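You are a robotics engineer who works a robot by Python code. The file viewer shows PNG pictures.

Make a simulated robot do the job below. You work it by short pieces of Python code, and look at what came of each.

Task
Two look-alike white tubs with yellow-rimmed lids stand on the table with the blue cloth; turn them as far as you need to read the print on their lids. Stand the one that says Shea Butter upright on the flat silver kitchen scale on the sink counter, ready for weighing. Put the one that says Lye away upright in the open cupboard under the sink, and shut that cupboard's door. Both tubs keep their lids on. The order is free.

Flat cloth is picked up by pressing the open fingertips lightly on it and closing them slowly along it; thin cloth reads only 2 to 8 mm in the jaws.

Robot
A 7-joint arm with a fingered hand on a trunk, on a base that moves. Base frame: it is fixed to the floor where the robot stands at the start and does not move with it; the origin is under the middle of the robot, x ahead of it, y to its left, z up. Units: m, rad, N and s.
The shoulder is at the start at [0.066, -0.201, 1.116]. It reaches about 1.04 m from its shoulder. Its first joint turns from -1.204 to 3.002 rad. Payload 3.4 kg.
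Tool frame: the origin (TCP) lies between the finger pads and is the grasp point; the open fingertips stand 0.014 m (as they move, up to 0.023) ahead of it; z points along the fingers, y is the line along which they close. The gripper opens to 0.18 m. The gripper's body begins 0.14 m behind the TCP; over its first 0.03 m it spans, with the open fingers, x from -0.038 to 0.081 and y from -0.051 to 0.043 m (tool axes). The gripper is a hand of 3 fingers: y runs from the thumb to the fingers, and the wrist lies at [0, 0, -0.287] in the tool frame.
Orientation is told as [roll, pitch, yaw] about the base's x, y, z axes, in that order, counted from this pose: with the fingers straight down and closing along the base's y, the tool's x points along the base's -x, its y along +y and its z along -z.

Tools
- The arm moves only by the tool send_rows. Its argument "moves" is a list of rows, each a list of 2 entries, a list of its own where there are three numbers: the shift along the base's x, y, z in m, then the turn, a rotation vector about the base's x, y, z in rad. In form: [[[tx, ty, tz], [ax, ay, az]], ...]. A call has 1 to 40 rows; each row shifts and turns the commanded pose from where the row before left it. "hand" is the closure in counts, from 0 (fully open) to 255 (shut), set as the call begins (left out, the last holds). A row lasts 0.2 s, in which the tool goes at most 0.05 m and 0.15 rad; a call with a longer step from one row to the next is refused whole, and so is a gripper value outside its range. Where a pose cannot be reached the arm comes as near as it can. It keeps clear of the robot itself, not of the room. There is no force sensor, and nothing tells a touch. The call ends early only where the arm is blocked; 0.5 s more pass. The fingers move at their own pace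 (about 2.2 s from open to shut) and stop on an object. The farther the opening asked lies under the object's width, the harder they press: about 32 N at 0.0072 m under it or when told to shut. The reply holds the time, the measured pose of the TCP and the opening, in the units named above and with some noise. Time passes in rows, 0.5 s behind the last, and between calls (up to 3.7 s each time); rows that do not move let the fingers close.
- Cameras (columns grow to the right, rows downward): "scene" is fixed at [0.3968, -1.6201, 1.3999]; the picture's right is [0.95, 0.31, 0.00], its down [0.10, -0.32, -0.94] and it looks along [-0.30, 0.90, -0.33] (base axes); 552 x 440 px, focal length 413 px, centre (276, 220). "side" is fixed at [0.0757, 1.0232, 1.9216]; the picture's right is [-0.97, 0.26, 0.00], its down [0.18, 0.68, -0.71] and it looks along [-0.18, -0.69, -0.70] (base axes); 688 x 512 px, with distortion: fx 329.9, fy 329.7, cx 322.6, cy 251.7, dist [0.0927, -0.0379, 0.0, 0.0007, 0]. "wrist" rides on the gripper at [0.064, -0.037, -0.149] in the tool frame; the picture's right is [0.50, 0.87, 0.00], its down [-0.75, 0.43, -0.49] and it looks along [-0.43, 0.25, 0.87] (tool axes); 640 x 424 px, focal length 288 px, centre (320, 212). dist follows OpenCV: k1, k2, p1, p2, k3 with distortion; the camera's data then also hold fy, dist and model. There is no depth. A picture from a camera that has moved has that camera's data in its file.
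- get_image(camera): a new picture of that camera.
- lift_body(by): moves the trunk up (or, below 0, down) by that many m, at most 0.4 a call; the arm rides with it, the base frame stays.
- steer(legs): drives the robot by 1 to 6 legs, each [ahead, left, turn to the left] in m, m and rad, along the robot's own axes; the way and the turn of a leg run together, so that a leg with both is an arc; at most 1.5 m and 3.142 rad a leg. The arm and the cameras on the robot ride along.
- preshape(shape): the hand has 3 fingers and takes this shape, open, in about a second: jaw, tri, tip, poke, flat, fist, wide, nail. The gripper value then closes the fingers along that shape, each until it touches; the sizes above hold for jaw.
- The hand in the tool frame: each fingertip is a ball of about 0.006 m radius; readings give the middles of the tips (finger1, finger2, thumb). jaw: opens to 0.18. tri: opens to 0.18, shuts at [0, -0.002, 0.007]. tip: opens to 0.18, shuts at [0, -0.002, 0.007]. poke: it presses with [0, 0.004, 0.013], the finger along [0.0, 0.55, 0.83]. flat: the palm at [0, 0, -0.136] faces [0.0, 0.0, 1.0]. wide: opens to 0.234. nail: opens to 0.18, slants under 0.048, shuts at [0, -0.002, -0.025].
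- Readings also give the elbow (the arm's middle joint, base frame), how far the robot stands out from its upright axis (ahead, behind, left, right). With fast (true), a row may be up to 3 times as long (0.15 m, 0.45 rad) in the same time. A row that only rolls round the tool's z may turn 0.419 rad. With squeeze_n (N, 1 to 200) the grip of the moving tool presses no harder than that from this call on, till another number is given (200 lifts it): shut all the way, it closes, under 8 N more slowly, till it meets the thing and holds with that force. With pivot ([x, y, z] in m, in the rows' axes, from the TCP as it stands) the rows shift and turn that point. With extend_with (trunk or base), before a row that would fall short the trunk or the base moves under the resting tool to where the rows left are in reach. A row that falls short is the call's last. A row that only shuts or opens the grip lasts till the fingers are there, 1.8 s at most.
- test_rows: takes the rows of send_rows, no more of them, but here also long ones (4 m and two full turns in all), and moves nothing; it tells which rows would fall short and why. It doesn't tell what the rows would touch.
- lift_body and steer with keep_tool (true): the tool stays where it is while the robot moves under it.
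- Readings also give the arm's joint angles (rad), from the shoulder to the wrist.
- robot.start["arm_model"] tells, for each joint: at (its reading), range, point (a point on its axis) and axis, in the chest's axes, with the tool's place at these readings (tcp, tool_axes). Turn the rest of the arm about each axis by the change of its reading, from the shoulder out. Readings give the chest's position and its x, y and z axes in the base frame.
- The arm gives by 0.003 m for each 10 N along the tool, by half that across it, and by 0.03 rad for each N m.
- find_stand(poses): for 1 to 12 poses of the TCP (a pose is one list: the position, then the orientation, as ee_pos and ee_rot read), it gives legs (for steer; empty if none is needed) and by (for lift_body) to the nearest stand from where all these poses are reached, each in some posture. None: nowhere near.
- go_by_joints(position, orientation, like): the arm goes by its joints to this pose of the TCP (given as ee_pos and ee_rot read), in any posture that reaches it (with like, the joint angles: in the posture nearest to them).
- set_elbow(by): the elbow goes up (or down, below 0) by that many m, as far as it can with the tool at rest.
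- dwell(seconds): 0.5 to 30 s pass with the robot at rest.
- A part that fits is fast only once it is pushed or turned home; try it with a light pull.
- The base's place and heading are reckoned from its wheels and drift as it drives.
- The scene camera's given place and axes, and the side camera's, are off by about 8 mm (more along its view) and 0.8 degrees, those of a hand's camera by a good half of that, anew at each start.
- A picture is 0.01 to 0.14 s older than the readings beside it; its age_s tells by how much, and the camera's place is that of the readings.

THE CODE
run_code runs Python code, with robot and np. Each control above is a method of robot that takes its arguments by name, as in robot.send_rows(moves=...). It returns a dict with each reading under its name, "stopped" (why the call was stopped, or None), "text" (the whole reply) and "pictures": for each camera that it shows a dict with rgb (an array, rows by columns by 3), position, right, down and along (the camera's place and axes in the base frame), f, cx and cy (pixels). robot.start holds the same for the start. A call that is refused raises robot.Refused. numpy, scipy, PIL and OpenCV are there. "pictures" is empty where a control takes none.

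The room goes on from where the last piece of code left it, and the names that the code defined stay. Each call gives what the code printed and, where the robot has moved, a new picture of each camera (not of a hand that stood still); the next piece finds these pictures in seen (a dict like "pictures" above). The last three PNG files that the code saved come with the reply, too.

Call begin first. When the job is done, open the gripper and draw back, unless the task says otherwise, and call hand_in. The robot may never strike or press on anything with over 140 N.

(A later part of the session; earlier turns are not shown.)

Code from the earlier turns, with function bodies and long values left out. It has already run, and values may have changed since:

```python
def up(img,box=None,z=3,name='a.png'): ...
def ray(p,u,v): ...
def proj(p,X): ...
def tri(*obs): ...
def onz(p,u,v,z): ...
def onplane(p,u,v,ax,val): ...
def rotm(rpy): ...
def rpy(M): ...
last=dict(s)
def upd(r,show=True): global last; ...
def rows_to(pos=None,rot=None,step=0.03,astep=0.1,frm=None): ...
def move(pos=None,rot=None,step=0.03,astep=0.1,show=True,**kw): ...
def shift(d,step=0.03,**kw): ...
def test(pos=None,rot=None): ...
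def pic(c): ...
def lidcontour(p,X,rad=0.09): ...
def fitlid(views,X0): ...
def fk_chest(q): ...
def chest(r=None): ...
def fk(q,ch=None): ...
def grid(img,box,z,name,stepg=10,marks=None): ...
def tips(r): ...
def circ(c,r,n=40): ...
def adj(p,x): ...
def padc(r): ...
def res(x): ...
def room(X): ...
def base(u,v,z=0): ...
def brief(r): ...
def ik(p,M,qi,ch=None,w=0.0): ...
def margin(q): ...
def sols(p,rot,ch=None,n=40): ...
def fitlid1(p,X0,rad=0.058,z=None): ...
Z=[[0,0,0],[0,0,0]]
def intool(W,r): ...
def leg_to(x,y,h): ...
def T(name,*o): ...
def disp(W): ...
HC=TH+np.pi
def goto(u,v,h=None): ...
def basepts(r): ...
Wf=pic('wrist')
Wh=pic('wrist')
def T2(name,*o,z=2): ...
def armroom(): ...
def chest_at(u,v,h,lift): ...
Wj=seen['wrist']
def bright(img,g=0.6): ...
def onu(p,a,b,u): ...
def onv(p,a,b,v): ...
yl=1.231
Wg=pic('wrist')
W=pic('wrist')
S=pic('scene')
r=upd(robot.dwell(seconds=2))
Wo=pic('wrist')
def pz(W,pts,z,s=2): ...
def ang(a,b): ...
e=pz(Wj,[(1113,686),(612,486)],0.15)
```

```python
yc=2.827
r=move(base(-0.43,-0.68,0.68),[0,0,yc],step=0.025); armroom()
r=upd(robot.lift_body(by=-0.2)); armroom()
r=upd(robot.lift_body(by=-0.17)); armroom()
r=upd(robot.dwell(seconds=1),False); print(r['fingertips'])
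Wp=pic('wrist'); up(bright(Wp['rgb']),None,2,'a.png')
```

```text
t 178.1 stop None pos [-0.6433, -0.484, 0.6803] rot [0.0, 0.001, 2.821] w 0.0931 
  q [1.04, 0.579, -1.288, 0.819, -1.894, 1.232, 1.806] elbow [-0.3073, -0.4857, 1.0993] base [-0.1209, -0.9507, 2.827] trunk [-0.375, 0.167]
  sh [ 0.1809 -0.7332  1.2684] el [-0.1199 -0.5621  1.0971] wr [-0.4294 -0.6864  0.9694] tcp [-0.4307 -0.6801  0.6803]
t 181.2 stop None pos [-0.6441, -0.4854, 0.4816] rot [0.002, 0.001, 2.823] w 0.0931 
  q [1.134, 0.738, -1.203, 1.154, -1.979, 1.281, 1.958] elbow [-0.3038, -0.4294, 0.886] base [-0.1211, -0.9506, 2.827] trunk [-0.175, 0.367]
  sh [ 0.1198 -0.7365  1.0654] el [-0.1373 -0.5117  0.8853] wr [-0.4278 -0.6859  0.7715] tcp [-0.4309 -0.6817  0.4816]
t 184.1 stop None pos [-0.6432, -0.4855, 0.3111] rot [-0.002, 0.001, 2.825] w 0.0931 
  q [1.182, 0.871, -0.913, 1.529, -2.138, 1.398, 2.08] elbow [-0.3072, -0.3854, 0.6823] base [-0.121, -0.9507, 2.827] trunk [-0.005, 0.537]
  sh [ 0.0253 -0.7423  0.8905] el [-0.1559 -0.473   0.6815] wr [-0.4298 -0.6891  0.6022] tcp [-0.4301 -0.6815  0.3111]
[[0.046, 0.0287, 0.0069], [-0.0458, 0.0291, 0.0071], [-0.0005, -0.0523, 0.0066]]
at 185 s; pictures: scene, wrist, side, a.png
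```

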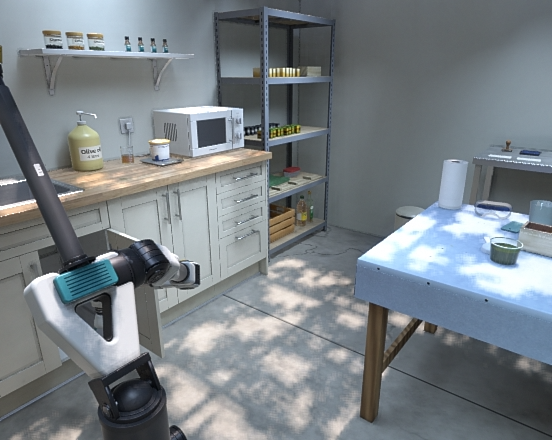

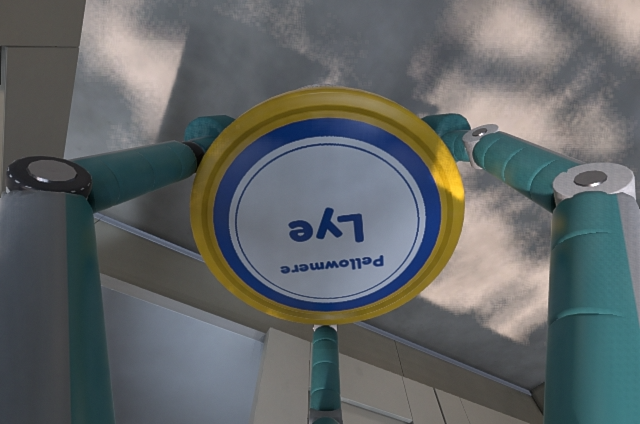

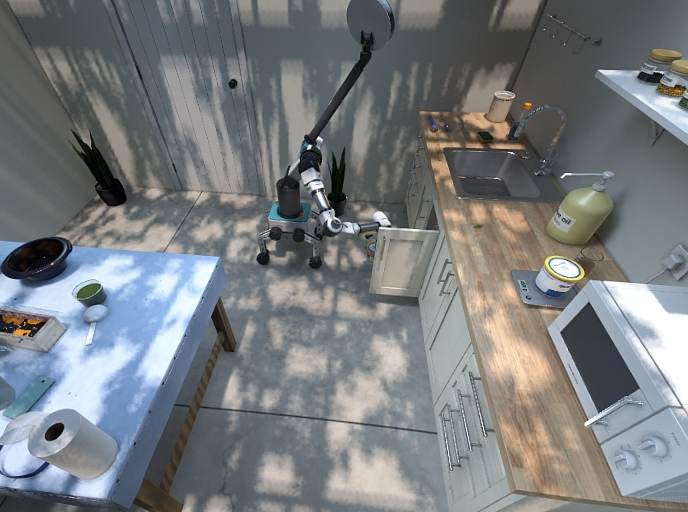

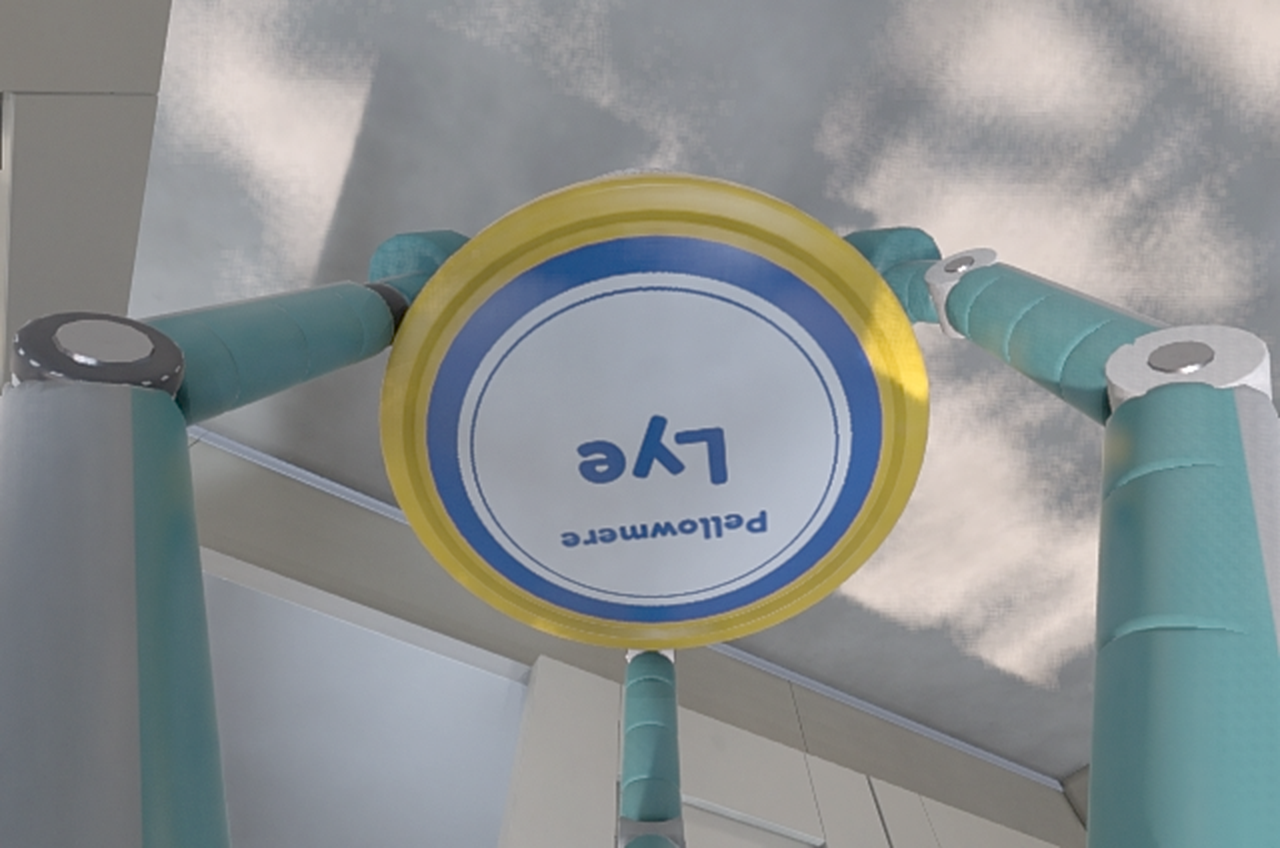

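```python
print('left door corner',pz(Wp,[(540,655)],0.148),'floor front top',pz(Wp,[(205,570),(527,684)],0.165),'door bottom',pz(Wp,[(170,0),(128,315)],0.148))
r=move(base(-0.57,-0.655,0.285),[0,0,yc],step=0.02); armroom()
r=upd(robot.dwell(seconds=1),False)
Wq=pic('wrist'); up(bright(Wq['rgb']),None,2,'a.png')
D=pic('side'); grid(D['rgb'],(280,140,460,310),7,'b.png')
print([room(a) for a in fk(last['joint angles'])[2][3:6]])
```

```text
left door corner [array([-0.7354, -0.7825,  0.148 ])] floor front top [array([-0.7624, -0.5426,  0.165 ]), array([-0.7505, -0.7819,  0.165 ])] door bottom [array([-0.4458, -0.4488,  0.148 ]), array([-0.6096, -0.4575,  0.148 ])]
t 188.3 stop None pos [-0.7668, -0.411, 0.2862] rot [-0.001, -0.005, 2.825] w 0.0931 
  q [1.407, 0.593, -0.894, 0.867, -2.161, 1.326, 1.709] elbow [-0.4177, -0.4372, 0.6786] base [-0.1209, -0.9507, 2.827] trunk [-0.005, 0.537]
  sh [ 0.0251 -0.7425  0.8887] el [-0.2429 -0.5612  0.6779] wr [-0.5705 -0.6628  0.5759] tcp [-0.572  -0.6555  0.2862]
[array([-0.2426, -0.5605,  0.6782]), array([-0.3519, -0.5535,  0.634 ]), array([-0.5704, -0.6615,  0.576 ])]
at 189 s; pictures: scene, wrist, side, a.png, b.png
```

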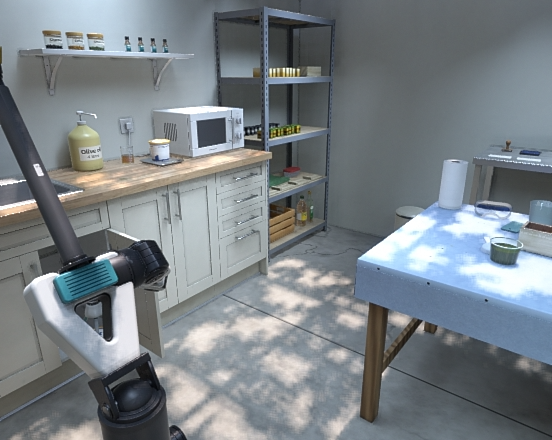

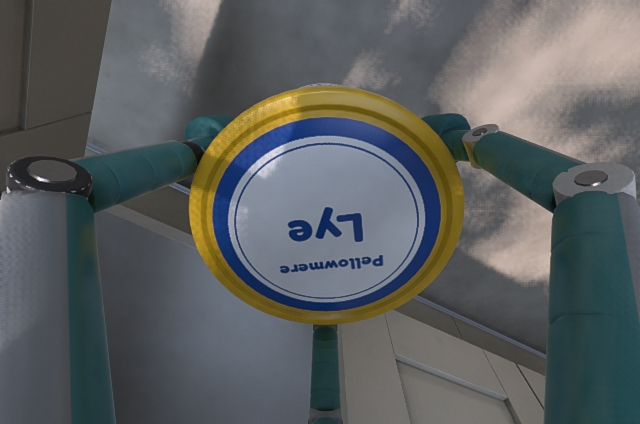

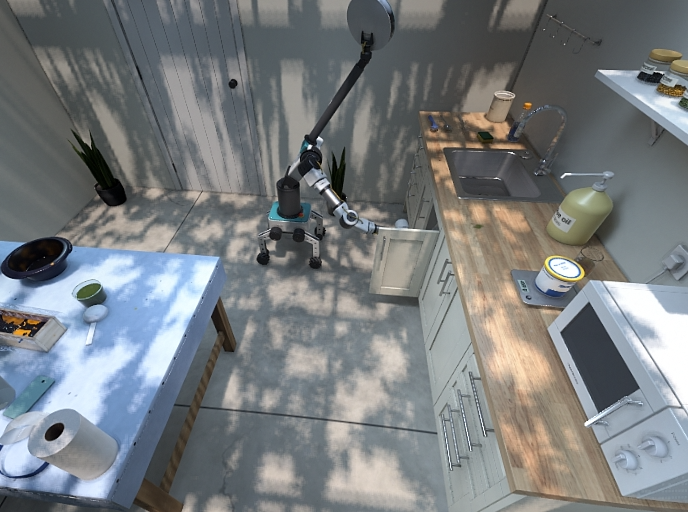

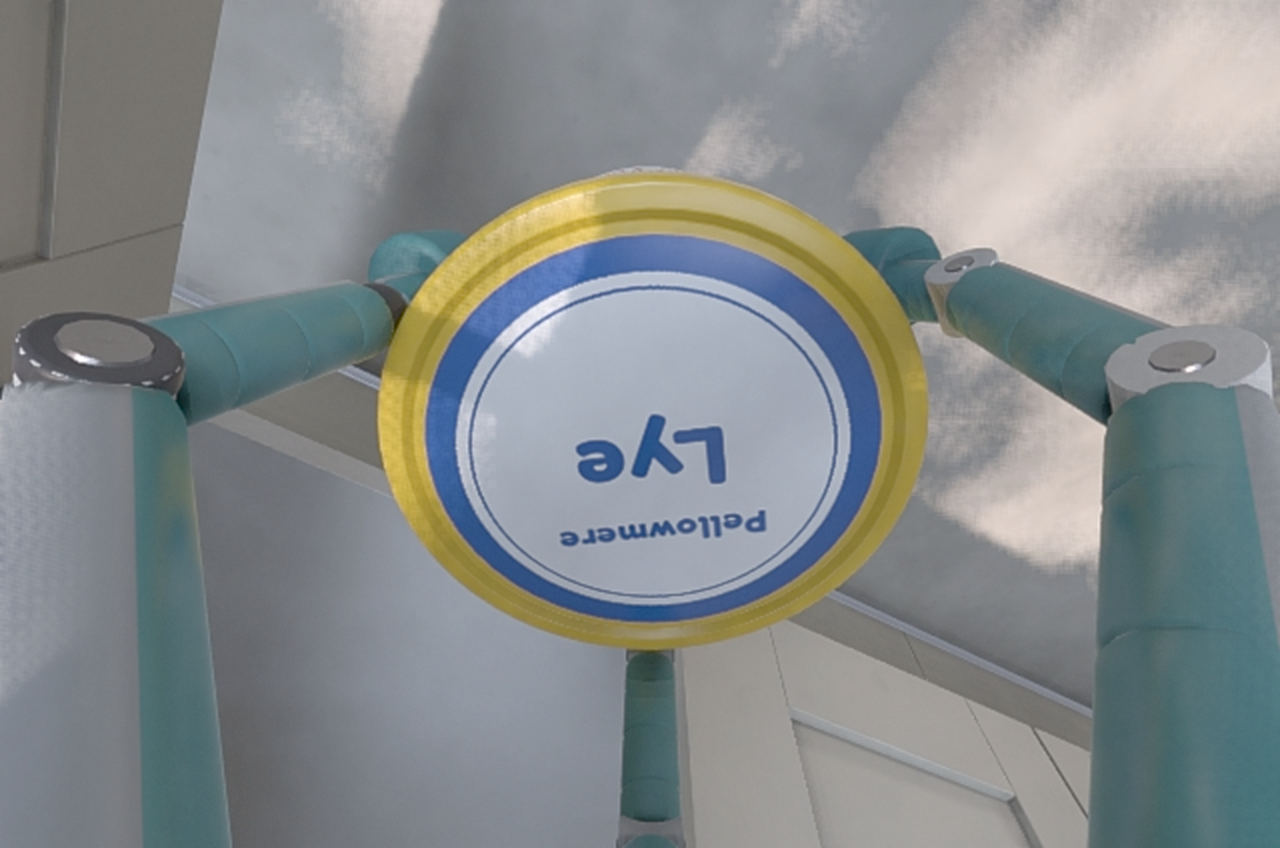

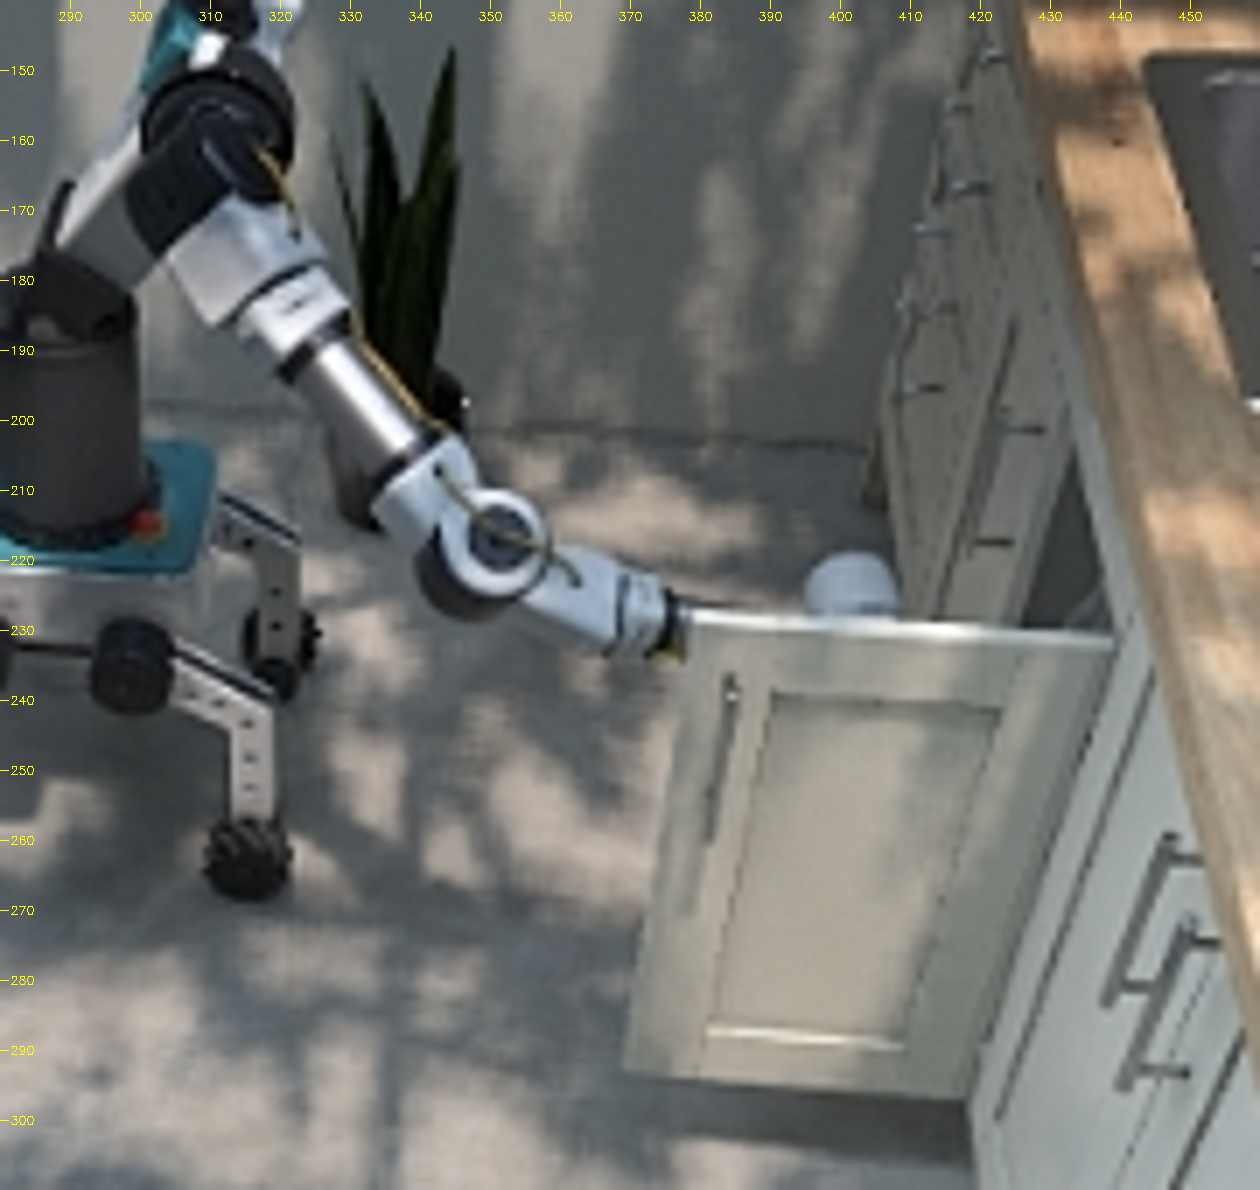

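```python
r=upd(robot.steer(legs=[[0,0.03,0]],keep_tool=True)); armroom()
r=upd(robot.set_elbow(by=-0.025)); armroom()
r=upd(robot.dwell(seconds=1),False); armroom()
r=upd(robot.steer(legs=[[0.15,0,0]])); r=upd(robot.dwell(seconds=1.5),False); armroom()
Wr=pic('wrist'); up(bright(Wr['rgb']),None,2,'a.png')
D=pic('side'); grid(D['rgb'],(280,140,460,310),7,'b.png')
```

```text
t 190.7 stop None pos [-0.7664, -0.4082, 0.2832] rot [0.005, -0.002, 2.826] w 0.0932 
  q [1.408, 0.618, -0.878, 0.817, -2.138, 1.309, 1.637] elbow [-0.4223, -0.4581, 0.6855] base [-0.13, -0.9766, 2.831] trunk [-0.006, 0.536]
  sh [ 0.0267 -0.7679  0.8903] el [-0.2384 -0.5786  0.683 ] wr [-0.5709 -0.6561  0.5758] tcp [-0.5726 -0.6528  0.2832]
t 191.8 stop None pos [-0.767, -0.4095, 0.2838] rot [0.004, -0.002, 2.828] w 0.0932 
  q [1.325, 0.564, -0.625, 0.845, -2.332, 1.391, 1.588] elbow [-0.4193, -0.4763, 0.6643] base [-0.1301, -0.9767, 2.829] trunk [-0.006, 0.536]
  sh [ 0.0259 -0.7704  0.889 ] el [-0.2296 -0.5932  0.6601] wr [-0.5719 -0.6588  0.5763] tcp [-0.5727 -0.6542  0.2838]
  sh [ 0.026  -0.7705  0.8891] el [-0.2295 -0.5932  0.6602] wr [-0.5718 -0.6588  0.5763] tcp [-0.5728 -0.6542  0.2837]
t 195.2 stop None pos [-0.9049, -0.3613, 0.2848] rot [0.002, -0.002, 2.824] w 0.0932 
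  q [1.325, 0.564, -0.625, 0.845, -2.332, 1.389, 1.588] elbow [-0.5554, -0.4266, 0.6637] base [-0.2671, -0.9319, 2.828] trunk [-0.006, 0.536]
  sh [-0.1202 -0.776   0.8891] el [-0.3751 -0.5979  0.6601] wr [-0.7176 -0.6623  0.5763] tcp [-0.719  -0.6579  0.2848]
at 197 s; pictures: scene, wrist, side, a.png, b.png
```

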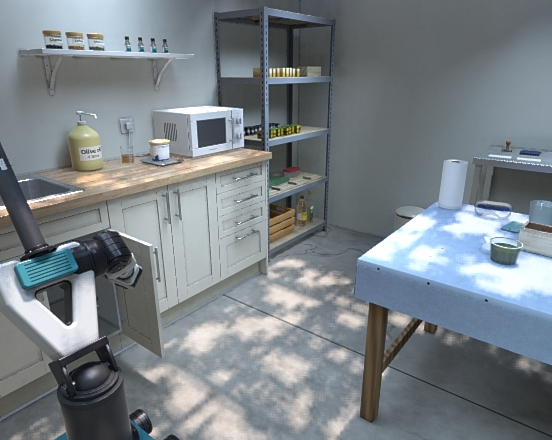

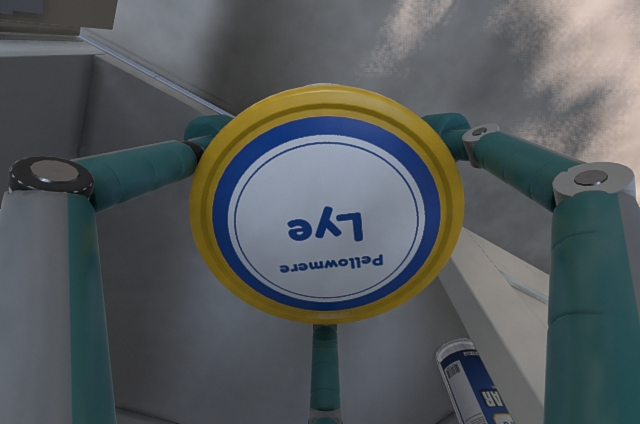

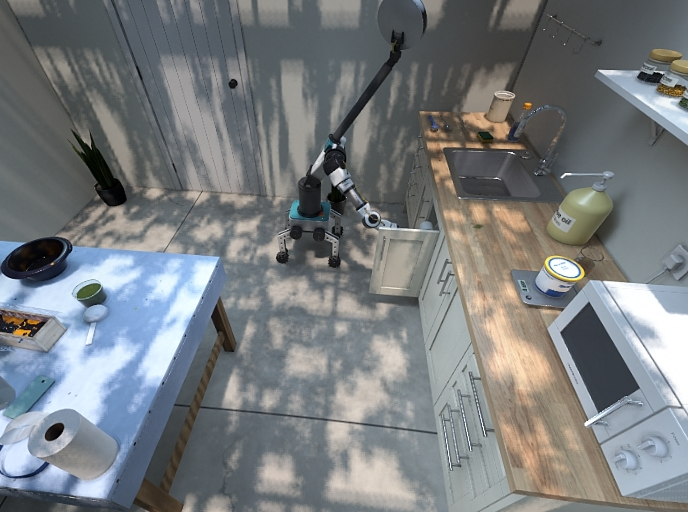

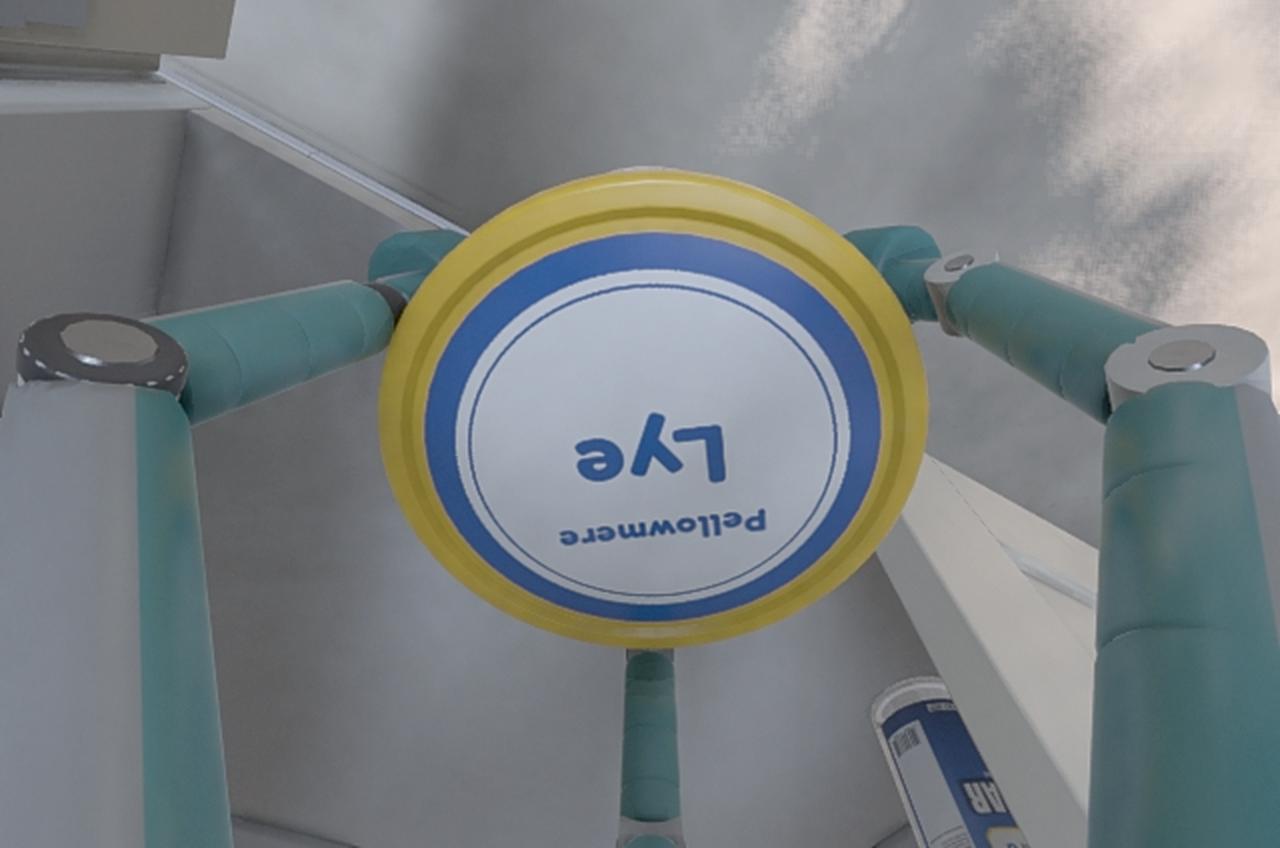

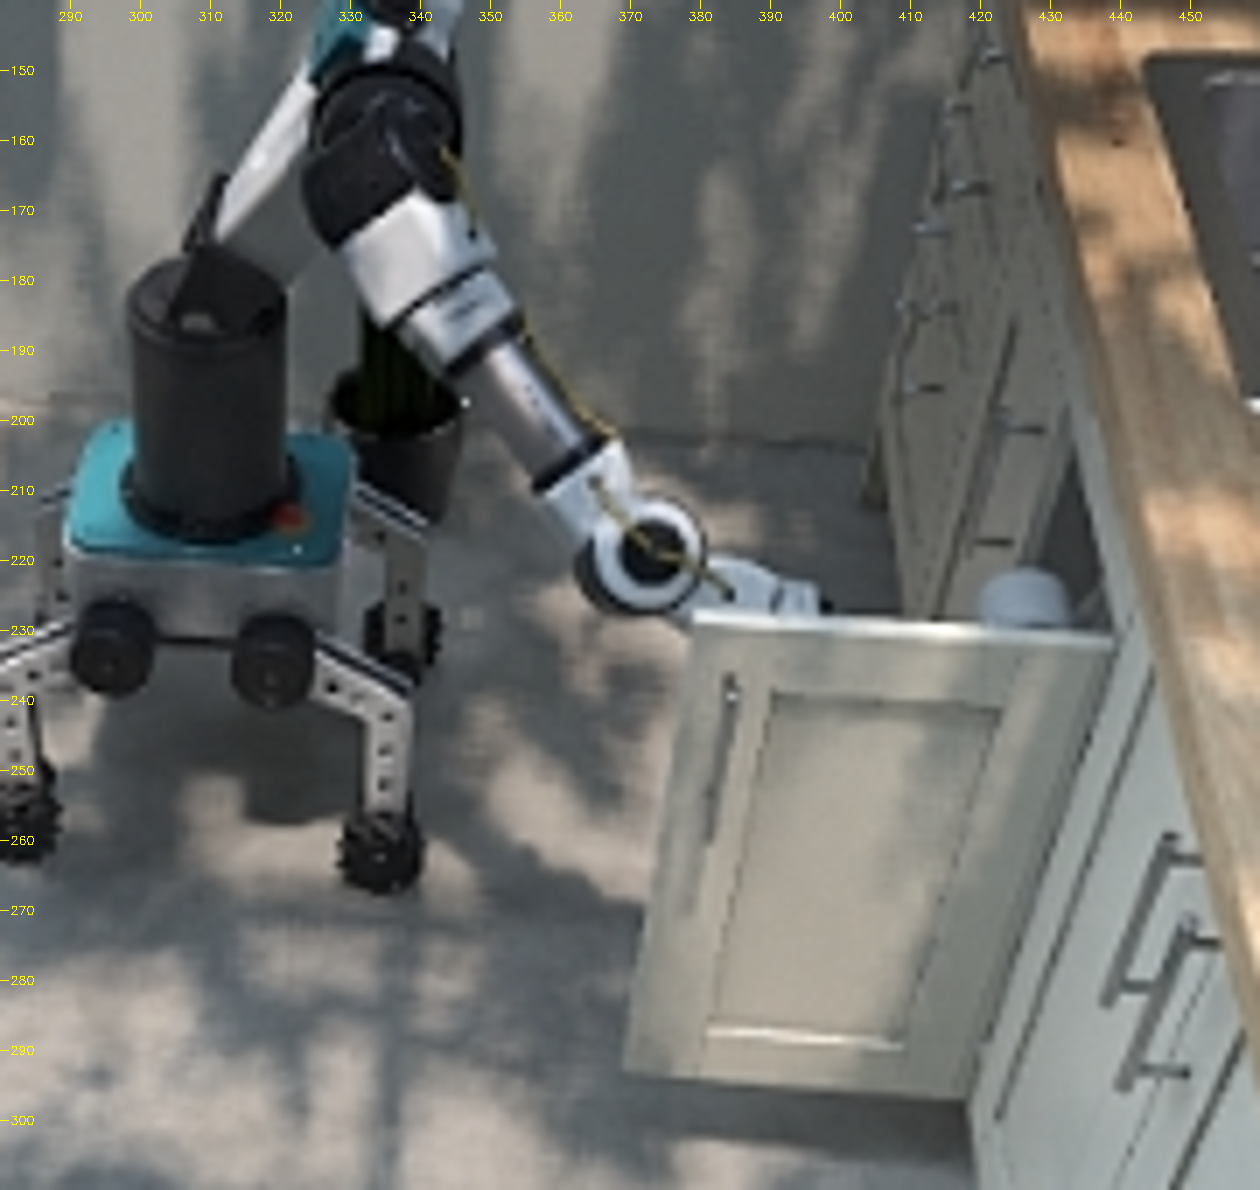

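```python
print('bottle',pz(Wr,[(915,680),(872,720)],0.17),'corner',pz(Wr,[(190,111)],0.165))
print(tri((Wr,190/2,111/2),(Wr,190/2+0.01,111/2))[0] if 0 else '')
r=upd(robot.steer(legs=[[0.185,0,0]])); r=upd(robot.dwell(seconds=1.5),False); armroom()
Ws=pic('wrist'); up(bright(Ws['rgb']),None,2,'a.png')
S=pic('scene'); grid(bright(S['rgb'],0.7),(0,200,200,400),6,'b.png')
print(last['fingertips'])
```

```text
bottle [array([-0.8523, -0.9734,  0.17  ]), array([-0.9021, -0.9801,  0.17  ])] corner [array([-0.7582, -0.4677,  0.165 ])]

t 199.2 stop None pos [-1.0854, -0.3047, 0.2836] rot [0.002, -0.002, 2.826] w 0.0931 
  q [1.325, 0.564, -0.625, 0.845, -2.332, 1.389, 1.588] elbow [-0.7358, -0.3689, 0.6619] base [-0.4503, -0.8744, 2.821] trunk [-0.006, 0.536]
  sh [-0.3083 -0.7854  0.8886] el [-0.5637 -0.608   0.6596] wr [-0.906  -0.6733  0.5758] tcp [-0.9077 -0.6687  0.2836]
[[0.0473, 0.0289, 0.007], [-0.0457, 0.0281, 0.0062], [-0.0001, -0.051, 0.0063]]
at 201 s; pictures: scene, wrist, side, a.png, b.png
```

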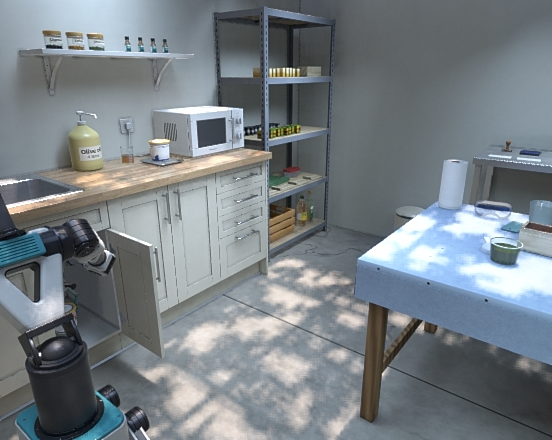

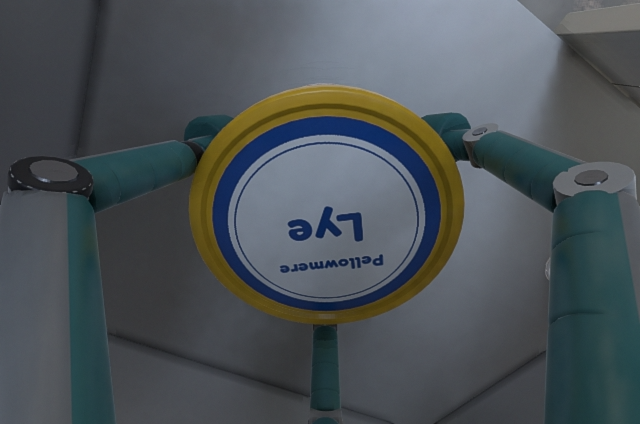

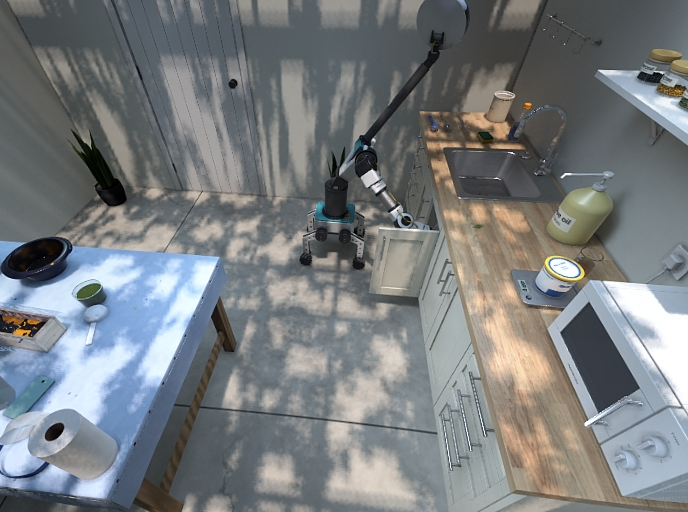

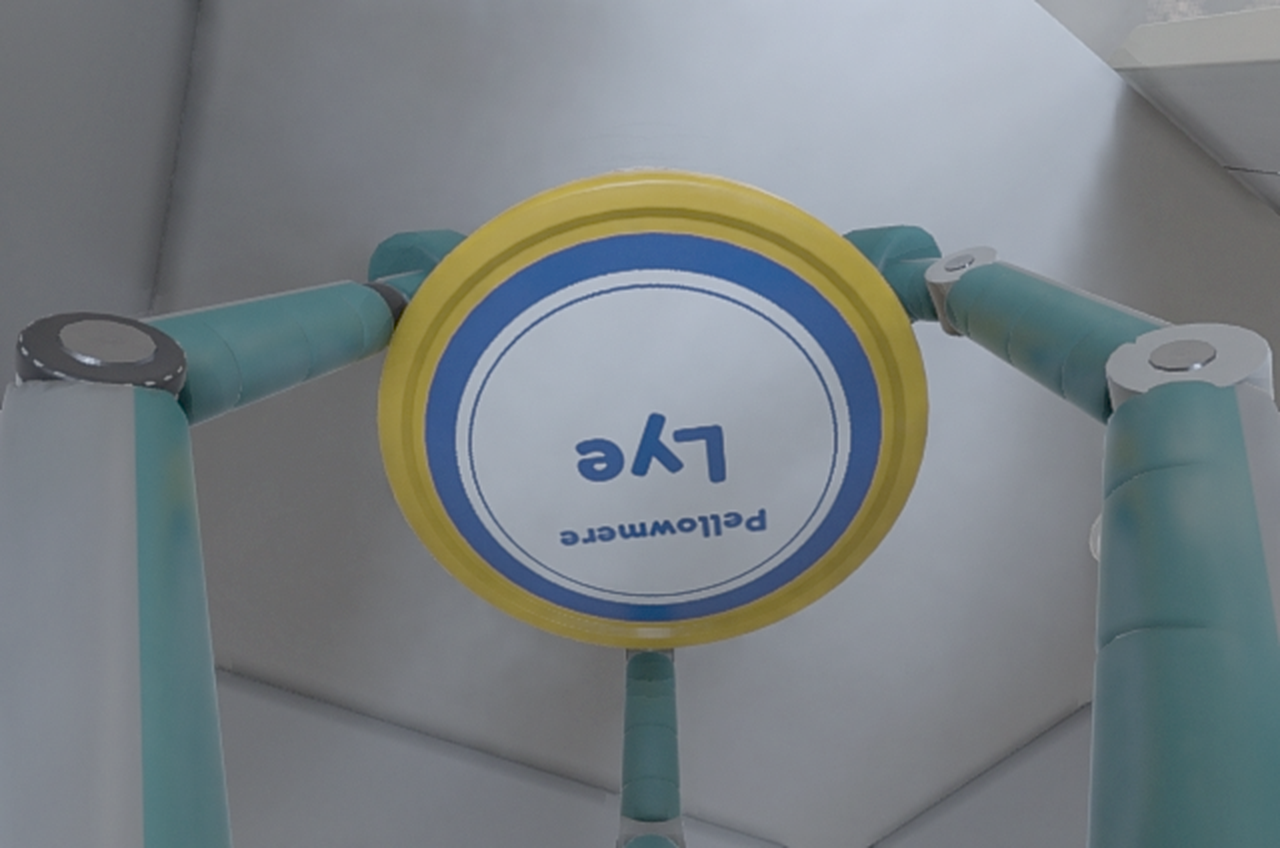

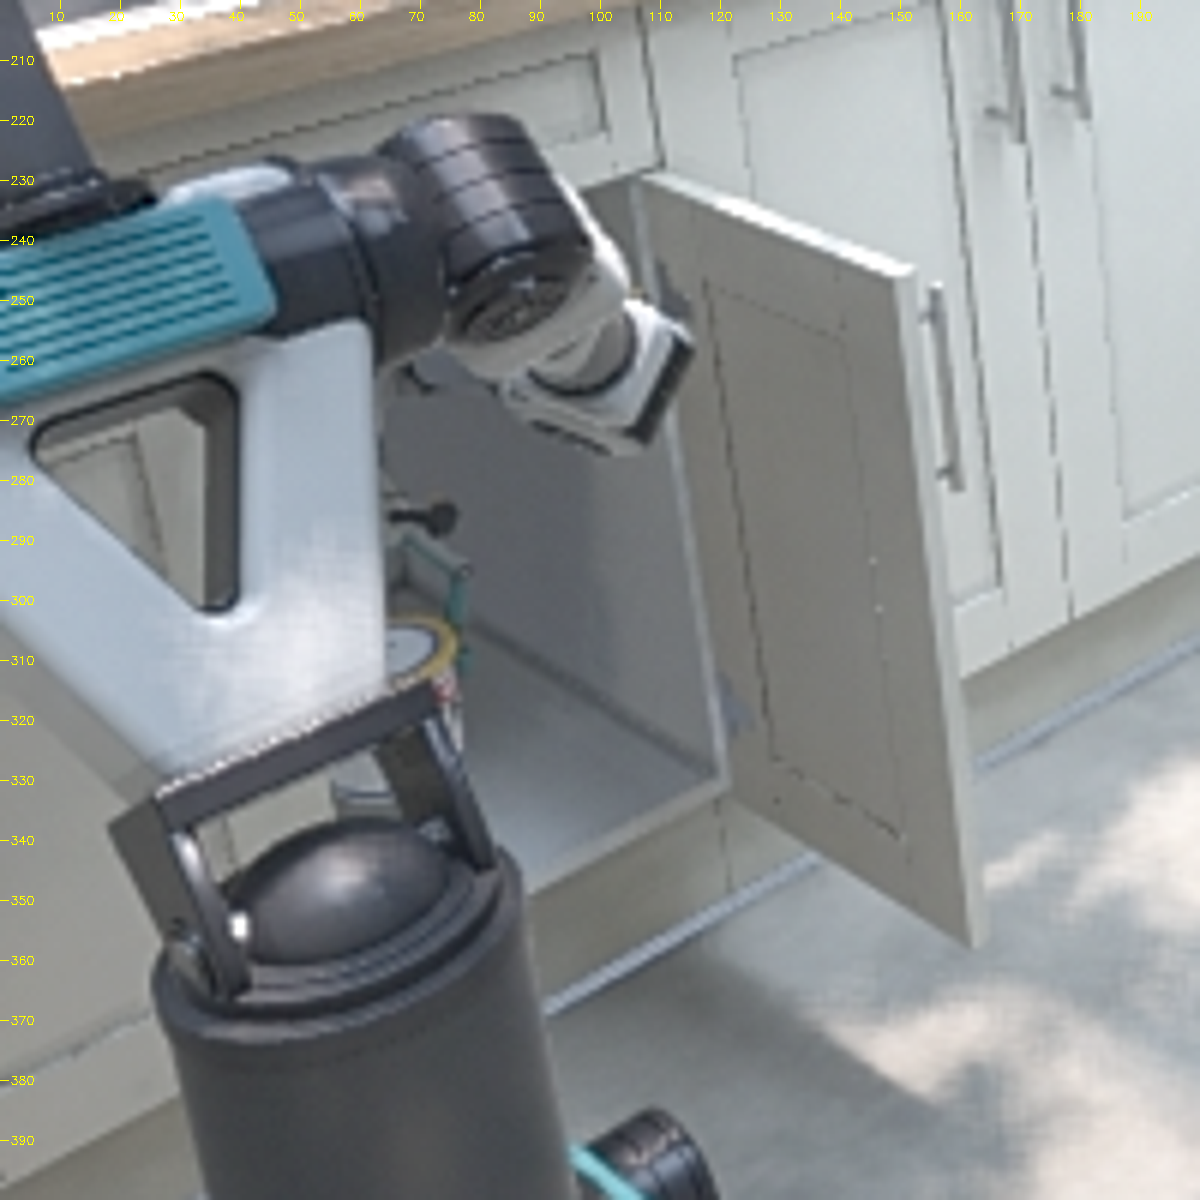

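```python
print(robot.test_rows(moves=[[[0,0,-0.02],[0,0,0]]]*4)['text'])
r=shift([0,0,-0.032],step=0.006); armroom()
z0=last['ee_pos'][2]; zc=z0; hist=[]
for i in range(14):
    r=upd(robot.send_rows(moves=[[[0,0,-0.0015],[0,0,0]]]*2),False); zc-=0.003
    lag=r['ee_pos'][2]-zc; hist.append(lag)
    print(round(zc,4),r['ee_pos'],r['ee_rot'],'lag',round(lag,4),r['gripper_width'],r['stopped'],r['trunk travel left (down, up)'])
    if lag>0.0035 or r['stopped']: break
Wt=pic('wrist'); up(bright(Wt['rgb']),None,2,'a.png'); print(last['fingertips']); armroom()
```

```text
every row is in reach
fingertips at the last pose, as now bent (base frame): [[-1.048, -0.347, 0.197], [-1.136, -0.317, 0.198], [-1.067, -0.255, 0.197]]
t 203.6 stop None pos [-1.0842, -0.3038, 0.2523] rot [0.003, -0.004, 2.826] w 0.0931 
  q [1.325, 0.524, -0.628, 0.735, -2.342, 1.314, 1.543] elbow [-0.7442, -0.3797, 0.6575] base [-0.4503, -0.8744, 2.821] trunk [-0.006, 0.536]
  sh [-0.3083 -0.7855  0.8886] el [-0.5679 -0.6218  0.6542] wr [-0.9053 -0.6713  0.5436] tcp [-0.9068 -0.6674  0.2523]
0.2493 [-1.0837, -0.3041, 0.2503] [0.003, -0.004, 2.826] lag 0.001 0.0931 None [-0.006, 0.536]
0.2463 [-1.0839, -0.3039, 0.2473] [0.003, -0.004, 2.826] lag 0.001 0.0931 None [-0.006, 0.536]
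0.2433 [-1.0828, -0.3046, 0.244] [0.002, -0.004, 2.826] lag 0.0007 0.0928 None [-0.006, 0.536]
0.2403 [-1.0833, -0.3034, 0.2404] [0.003, -0.004, 2.826] lag 0.0001 0.0928 None [-0.006, 0.536]
0.2373 [-1.0844, -0.3031, 0.2386] [0.002, -0.002, 2.826] lag 0.0013 0.0927 None [-0.006, 0.536]
0.2343 [-1.0849, -0.3032, 0.2398] [0.0, -0.002, 2.824] lag 0.0055 0.093 None [-0.006, 0.536]
[[0.0469, 0.0277, 0.0062], [-0.0445, 0.0284, 0.0068], [-0.0001, -0.0528, 0.0067]]
  sh [-0.3061 -0.7874  0.8905] el [-0.5722 -0.6349  0.6559] wr [-0.9058 -0.6746  0.5306] tcp [-0.9077 -0.6671  0.2398]
at 210 s; pictures: scene, wrist, side, a.png
```

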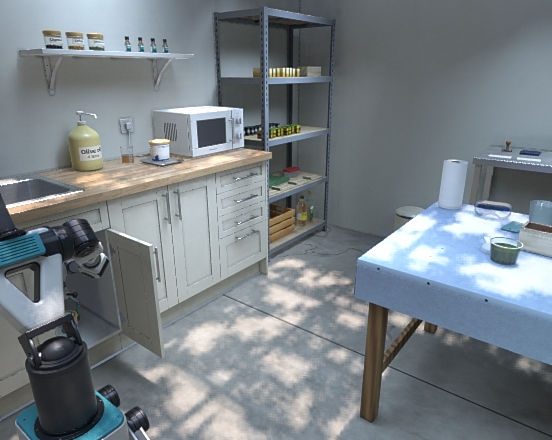

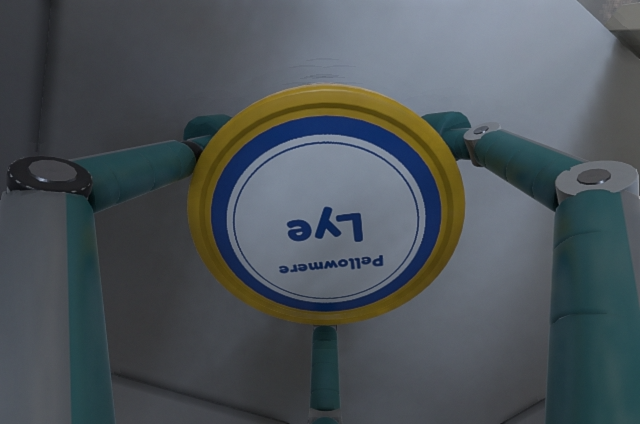

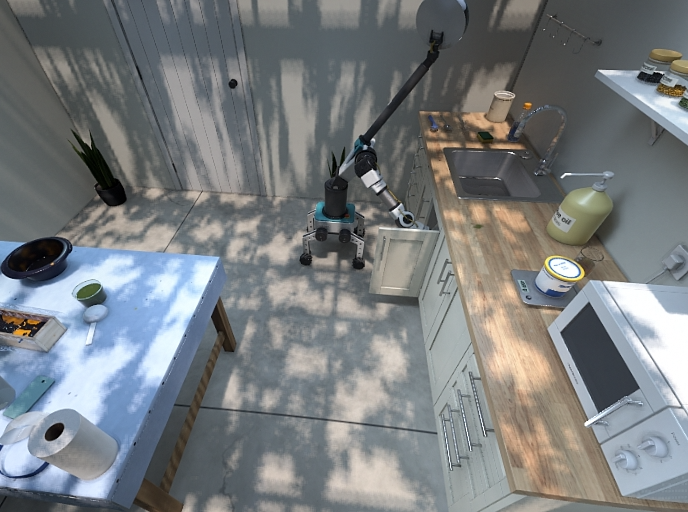

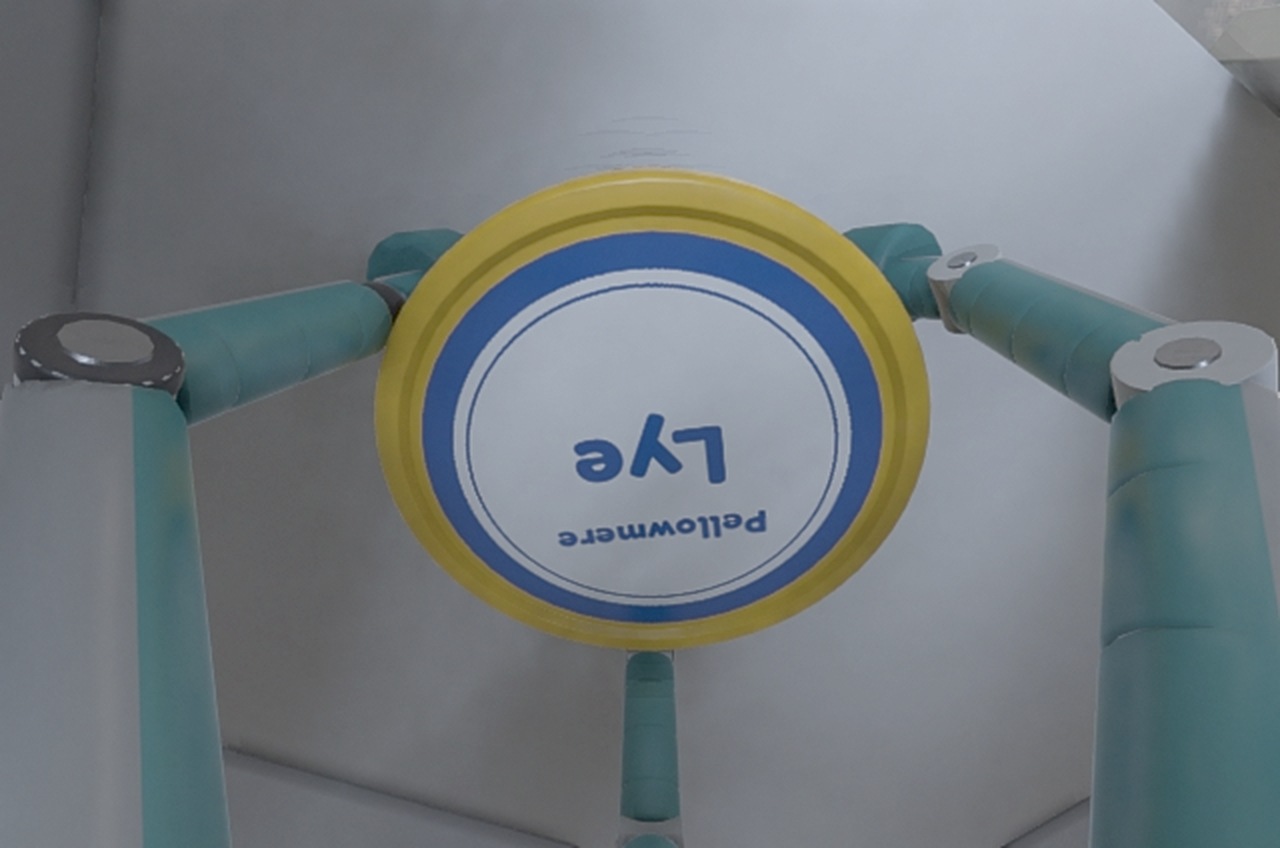

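```python
r=upd(robot.send_rows(moves=[Z]*2,hand=30)); r=upd(robot.dwell(seconds=1))
Wu=pic('wrist'); print('lid',room(fitlid1(dict(Wu,rgb=bright(Wu['rgb'])),np.array(last['ee_pos'])+[0,0,0.04])[0]))
assert last['gripper_width']>0.15
r=move(np.array([*last['ee_pos'][:2],0.32]),None,step=0.012); armroom()
print([room(a) for a in fk(last['joint angles'])[2][3:6]])
Wv=pic('wrist'); print('lid',room(fitlid1(dict(Wv,rgb=bright(Wv['rgb'])),np.array(last['ee_pos'])+[0,0,-0.04])[0]))
up(bright(Wv['rgb']),None,2,'a.png')
S=pic('scene'); grid(bright(S['rgb'],0.7),(0,200,200,400),6,'b.png')
```

```text
t 211.9 stop None pos [-1.0848, -0.3039, 0.236] rot [0.003, -0.004, 2.826] w 0.1582 
  q [1.332, 0.492, -0.628, 0.66, -2.349, 1.265, 1.515] elbow [-0.7545, -0.3892, 0.655] base [-0.4504, -0.8744, 2.821] trunk [-0.006, 0.536]
t 212.9 stop None pos [-1.0847, -0.3038, 0.2359] rot [0.003, -0.004, 2.826] w 0.1582 
  q [1.332, 0.492, -0.628, 0.66, -2.349, 1.265, 1.513] elbow [-0.7545, -0.3892, 0.655] base [-0.4503, -0.8744, 2.821] trunk [-0.006, 0.536]
lid [-0.8587 -0.6842  0.3839]
t 215.2 stop None pos [-1.0836, -0.3032, 0.3191] rot [0.002, -0.004, 2.826] w 0.1582 
  q [1.337, 0.613, -0.641, 0.942, -2.297, 1.459, 1.632] elbow [-0.7259, -0.3567, 0.6694] base [-0.4503, -0.8744, 2.821] trunk [-0.006, 0.536]
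  sh [-0.3082 -0.786   0.8907] el [-0.5605 -0.5925  0.6716] wr [-0.9048 -0.672   0.6121] tcp [-0.9065 -0.6667  0.3191]
[array([-0.5605, -0.5925,  0.6716]), array([-0.6731, -0.5803,  0.6383]), array([-0.9048, -0.672 ,  0.6121])]
lid [-0.9017 -0.6675  0.2848]
at 215 s; pictures: scene, wrist, side, a.png, b.png
```

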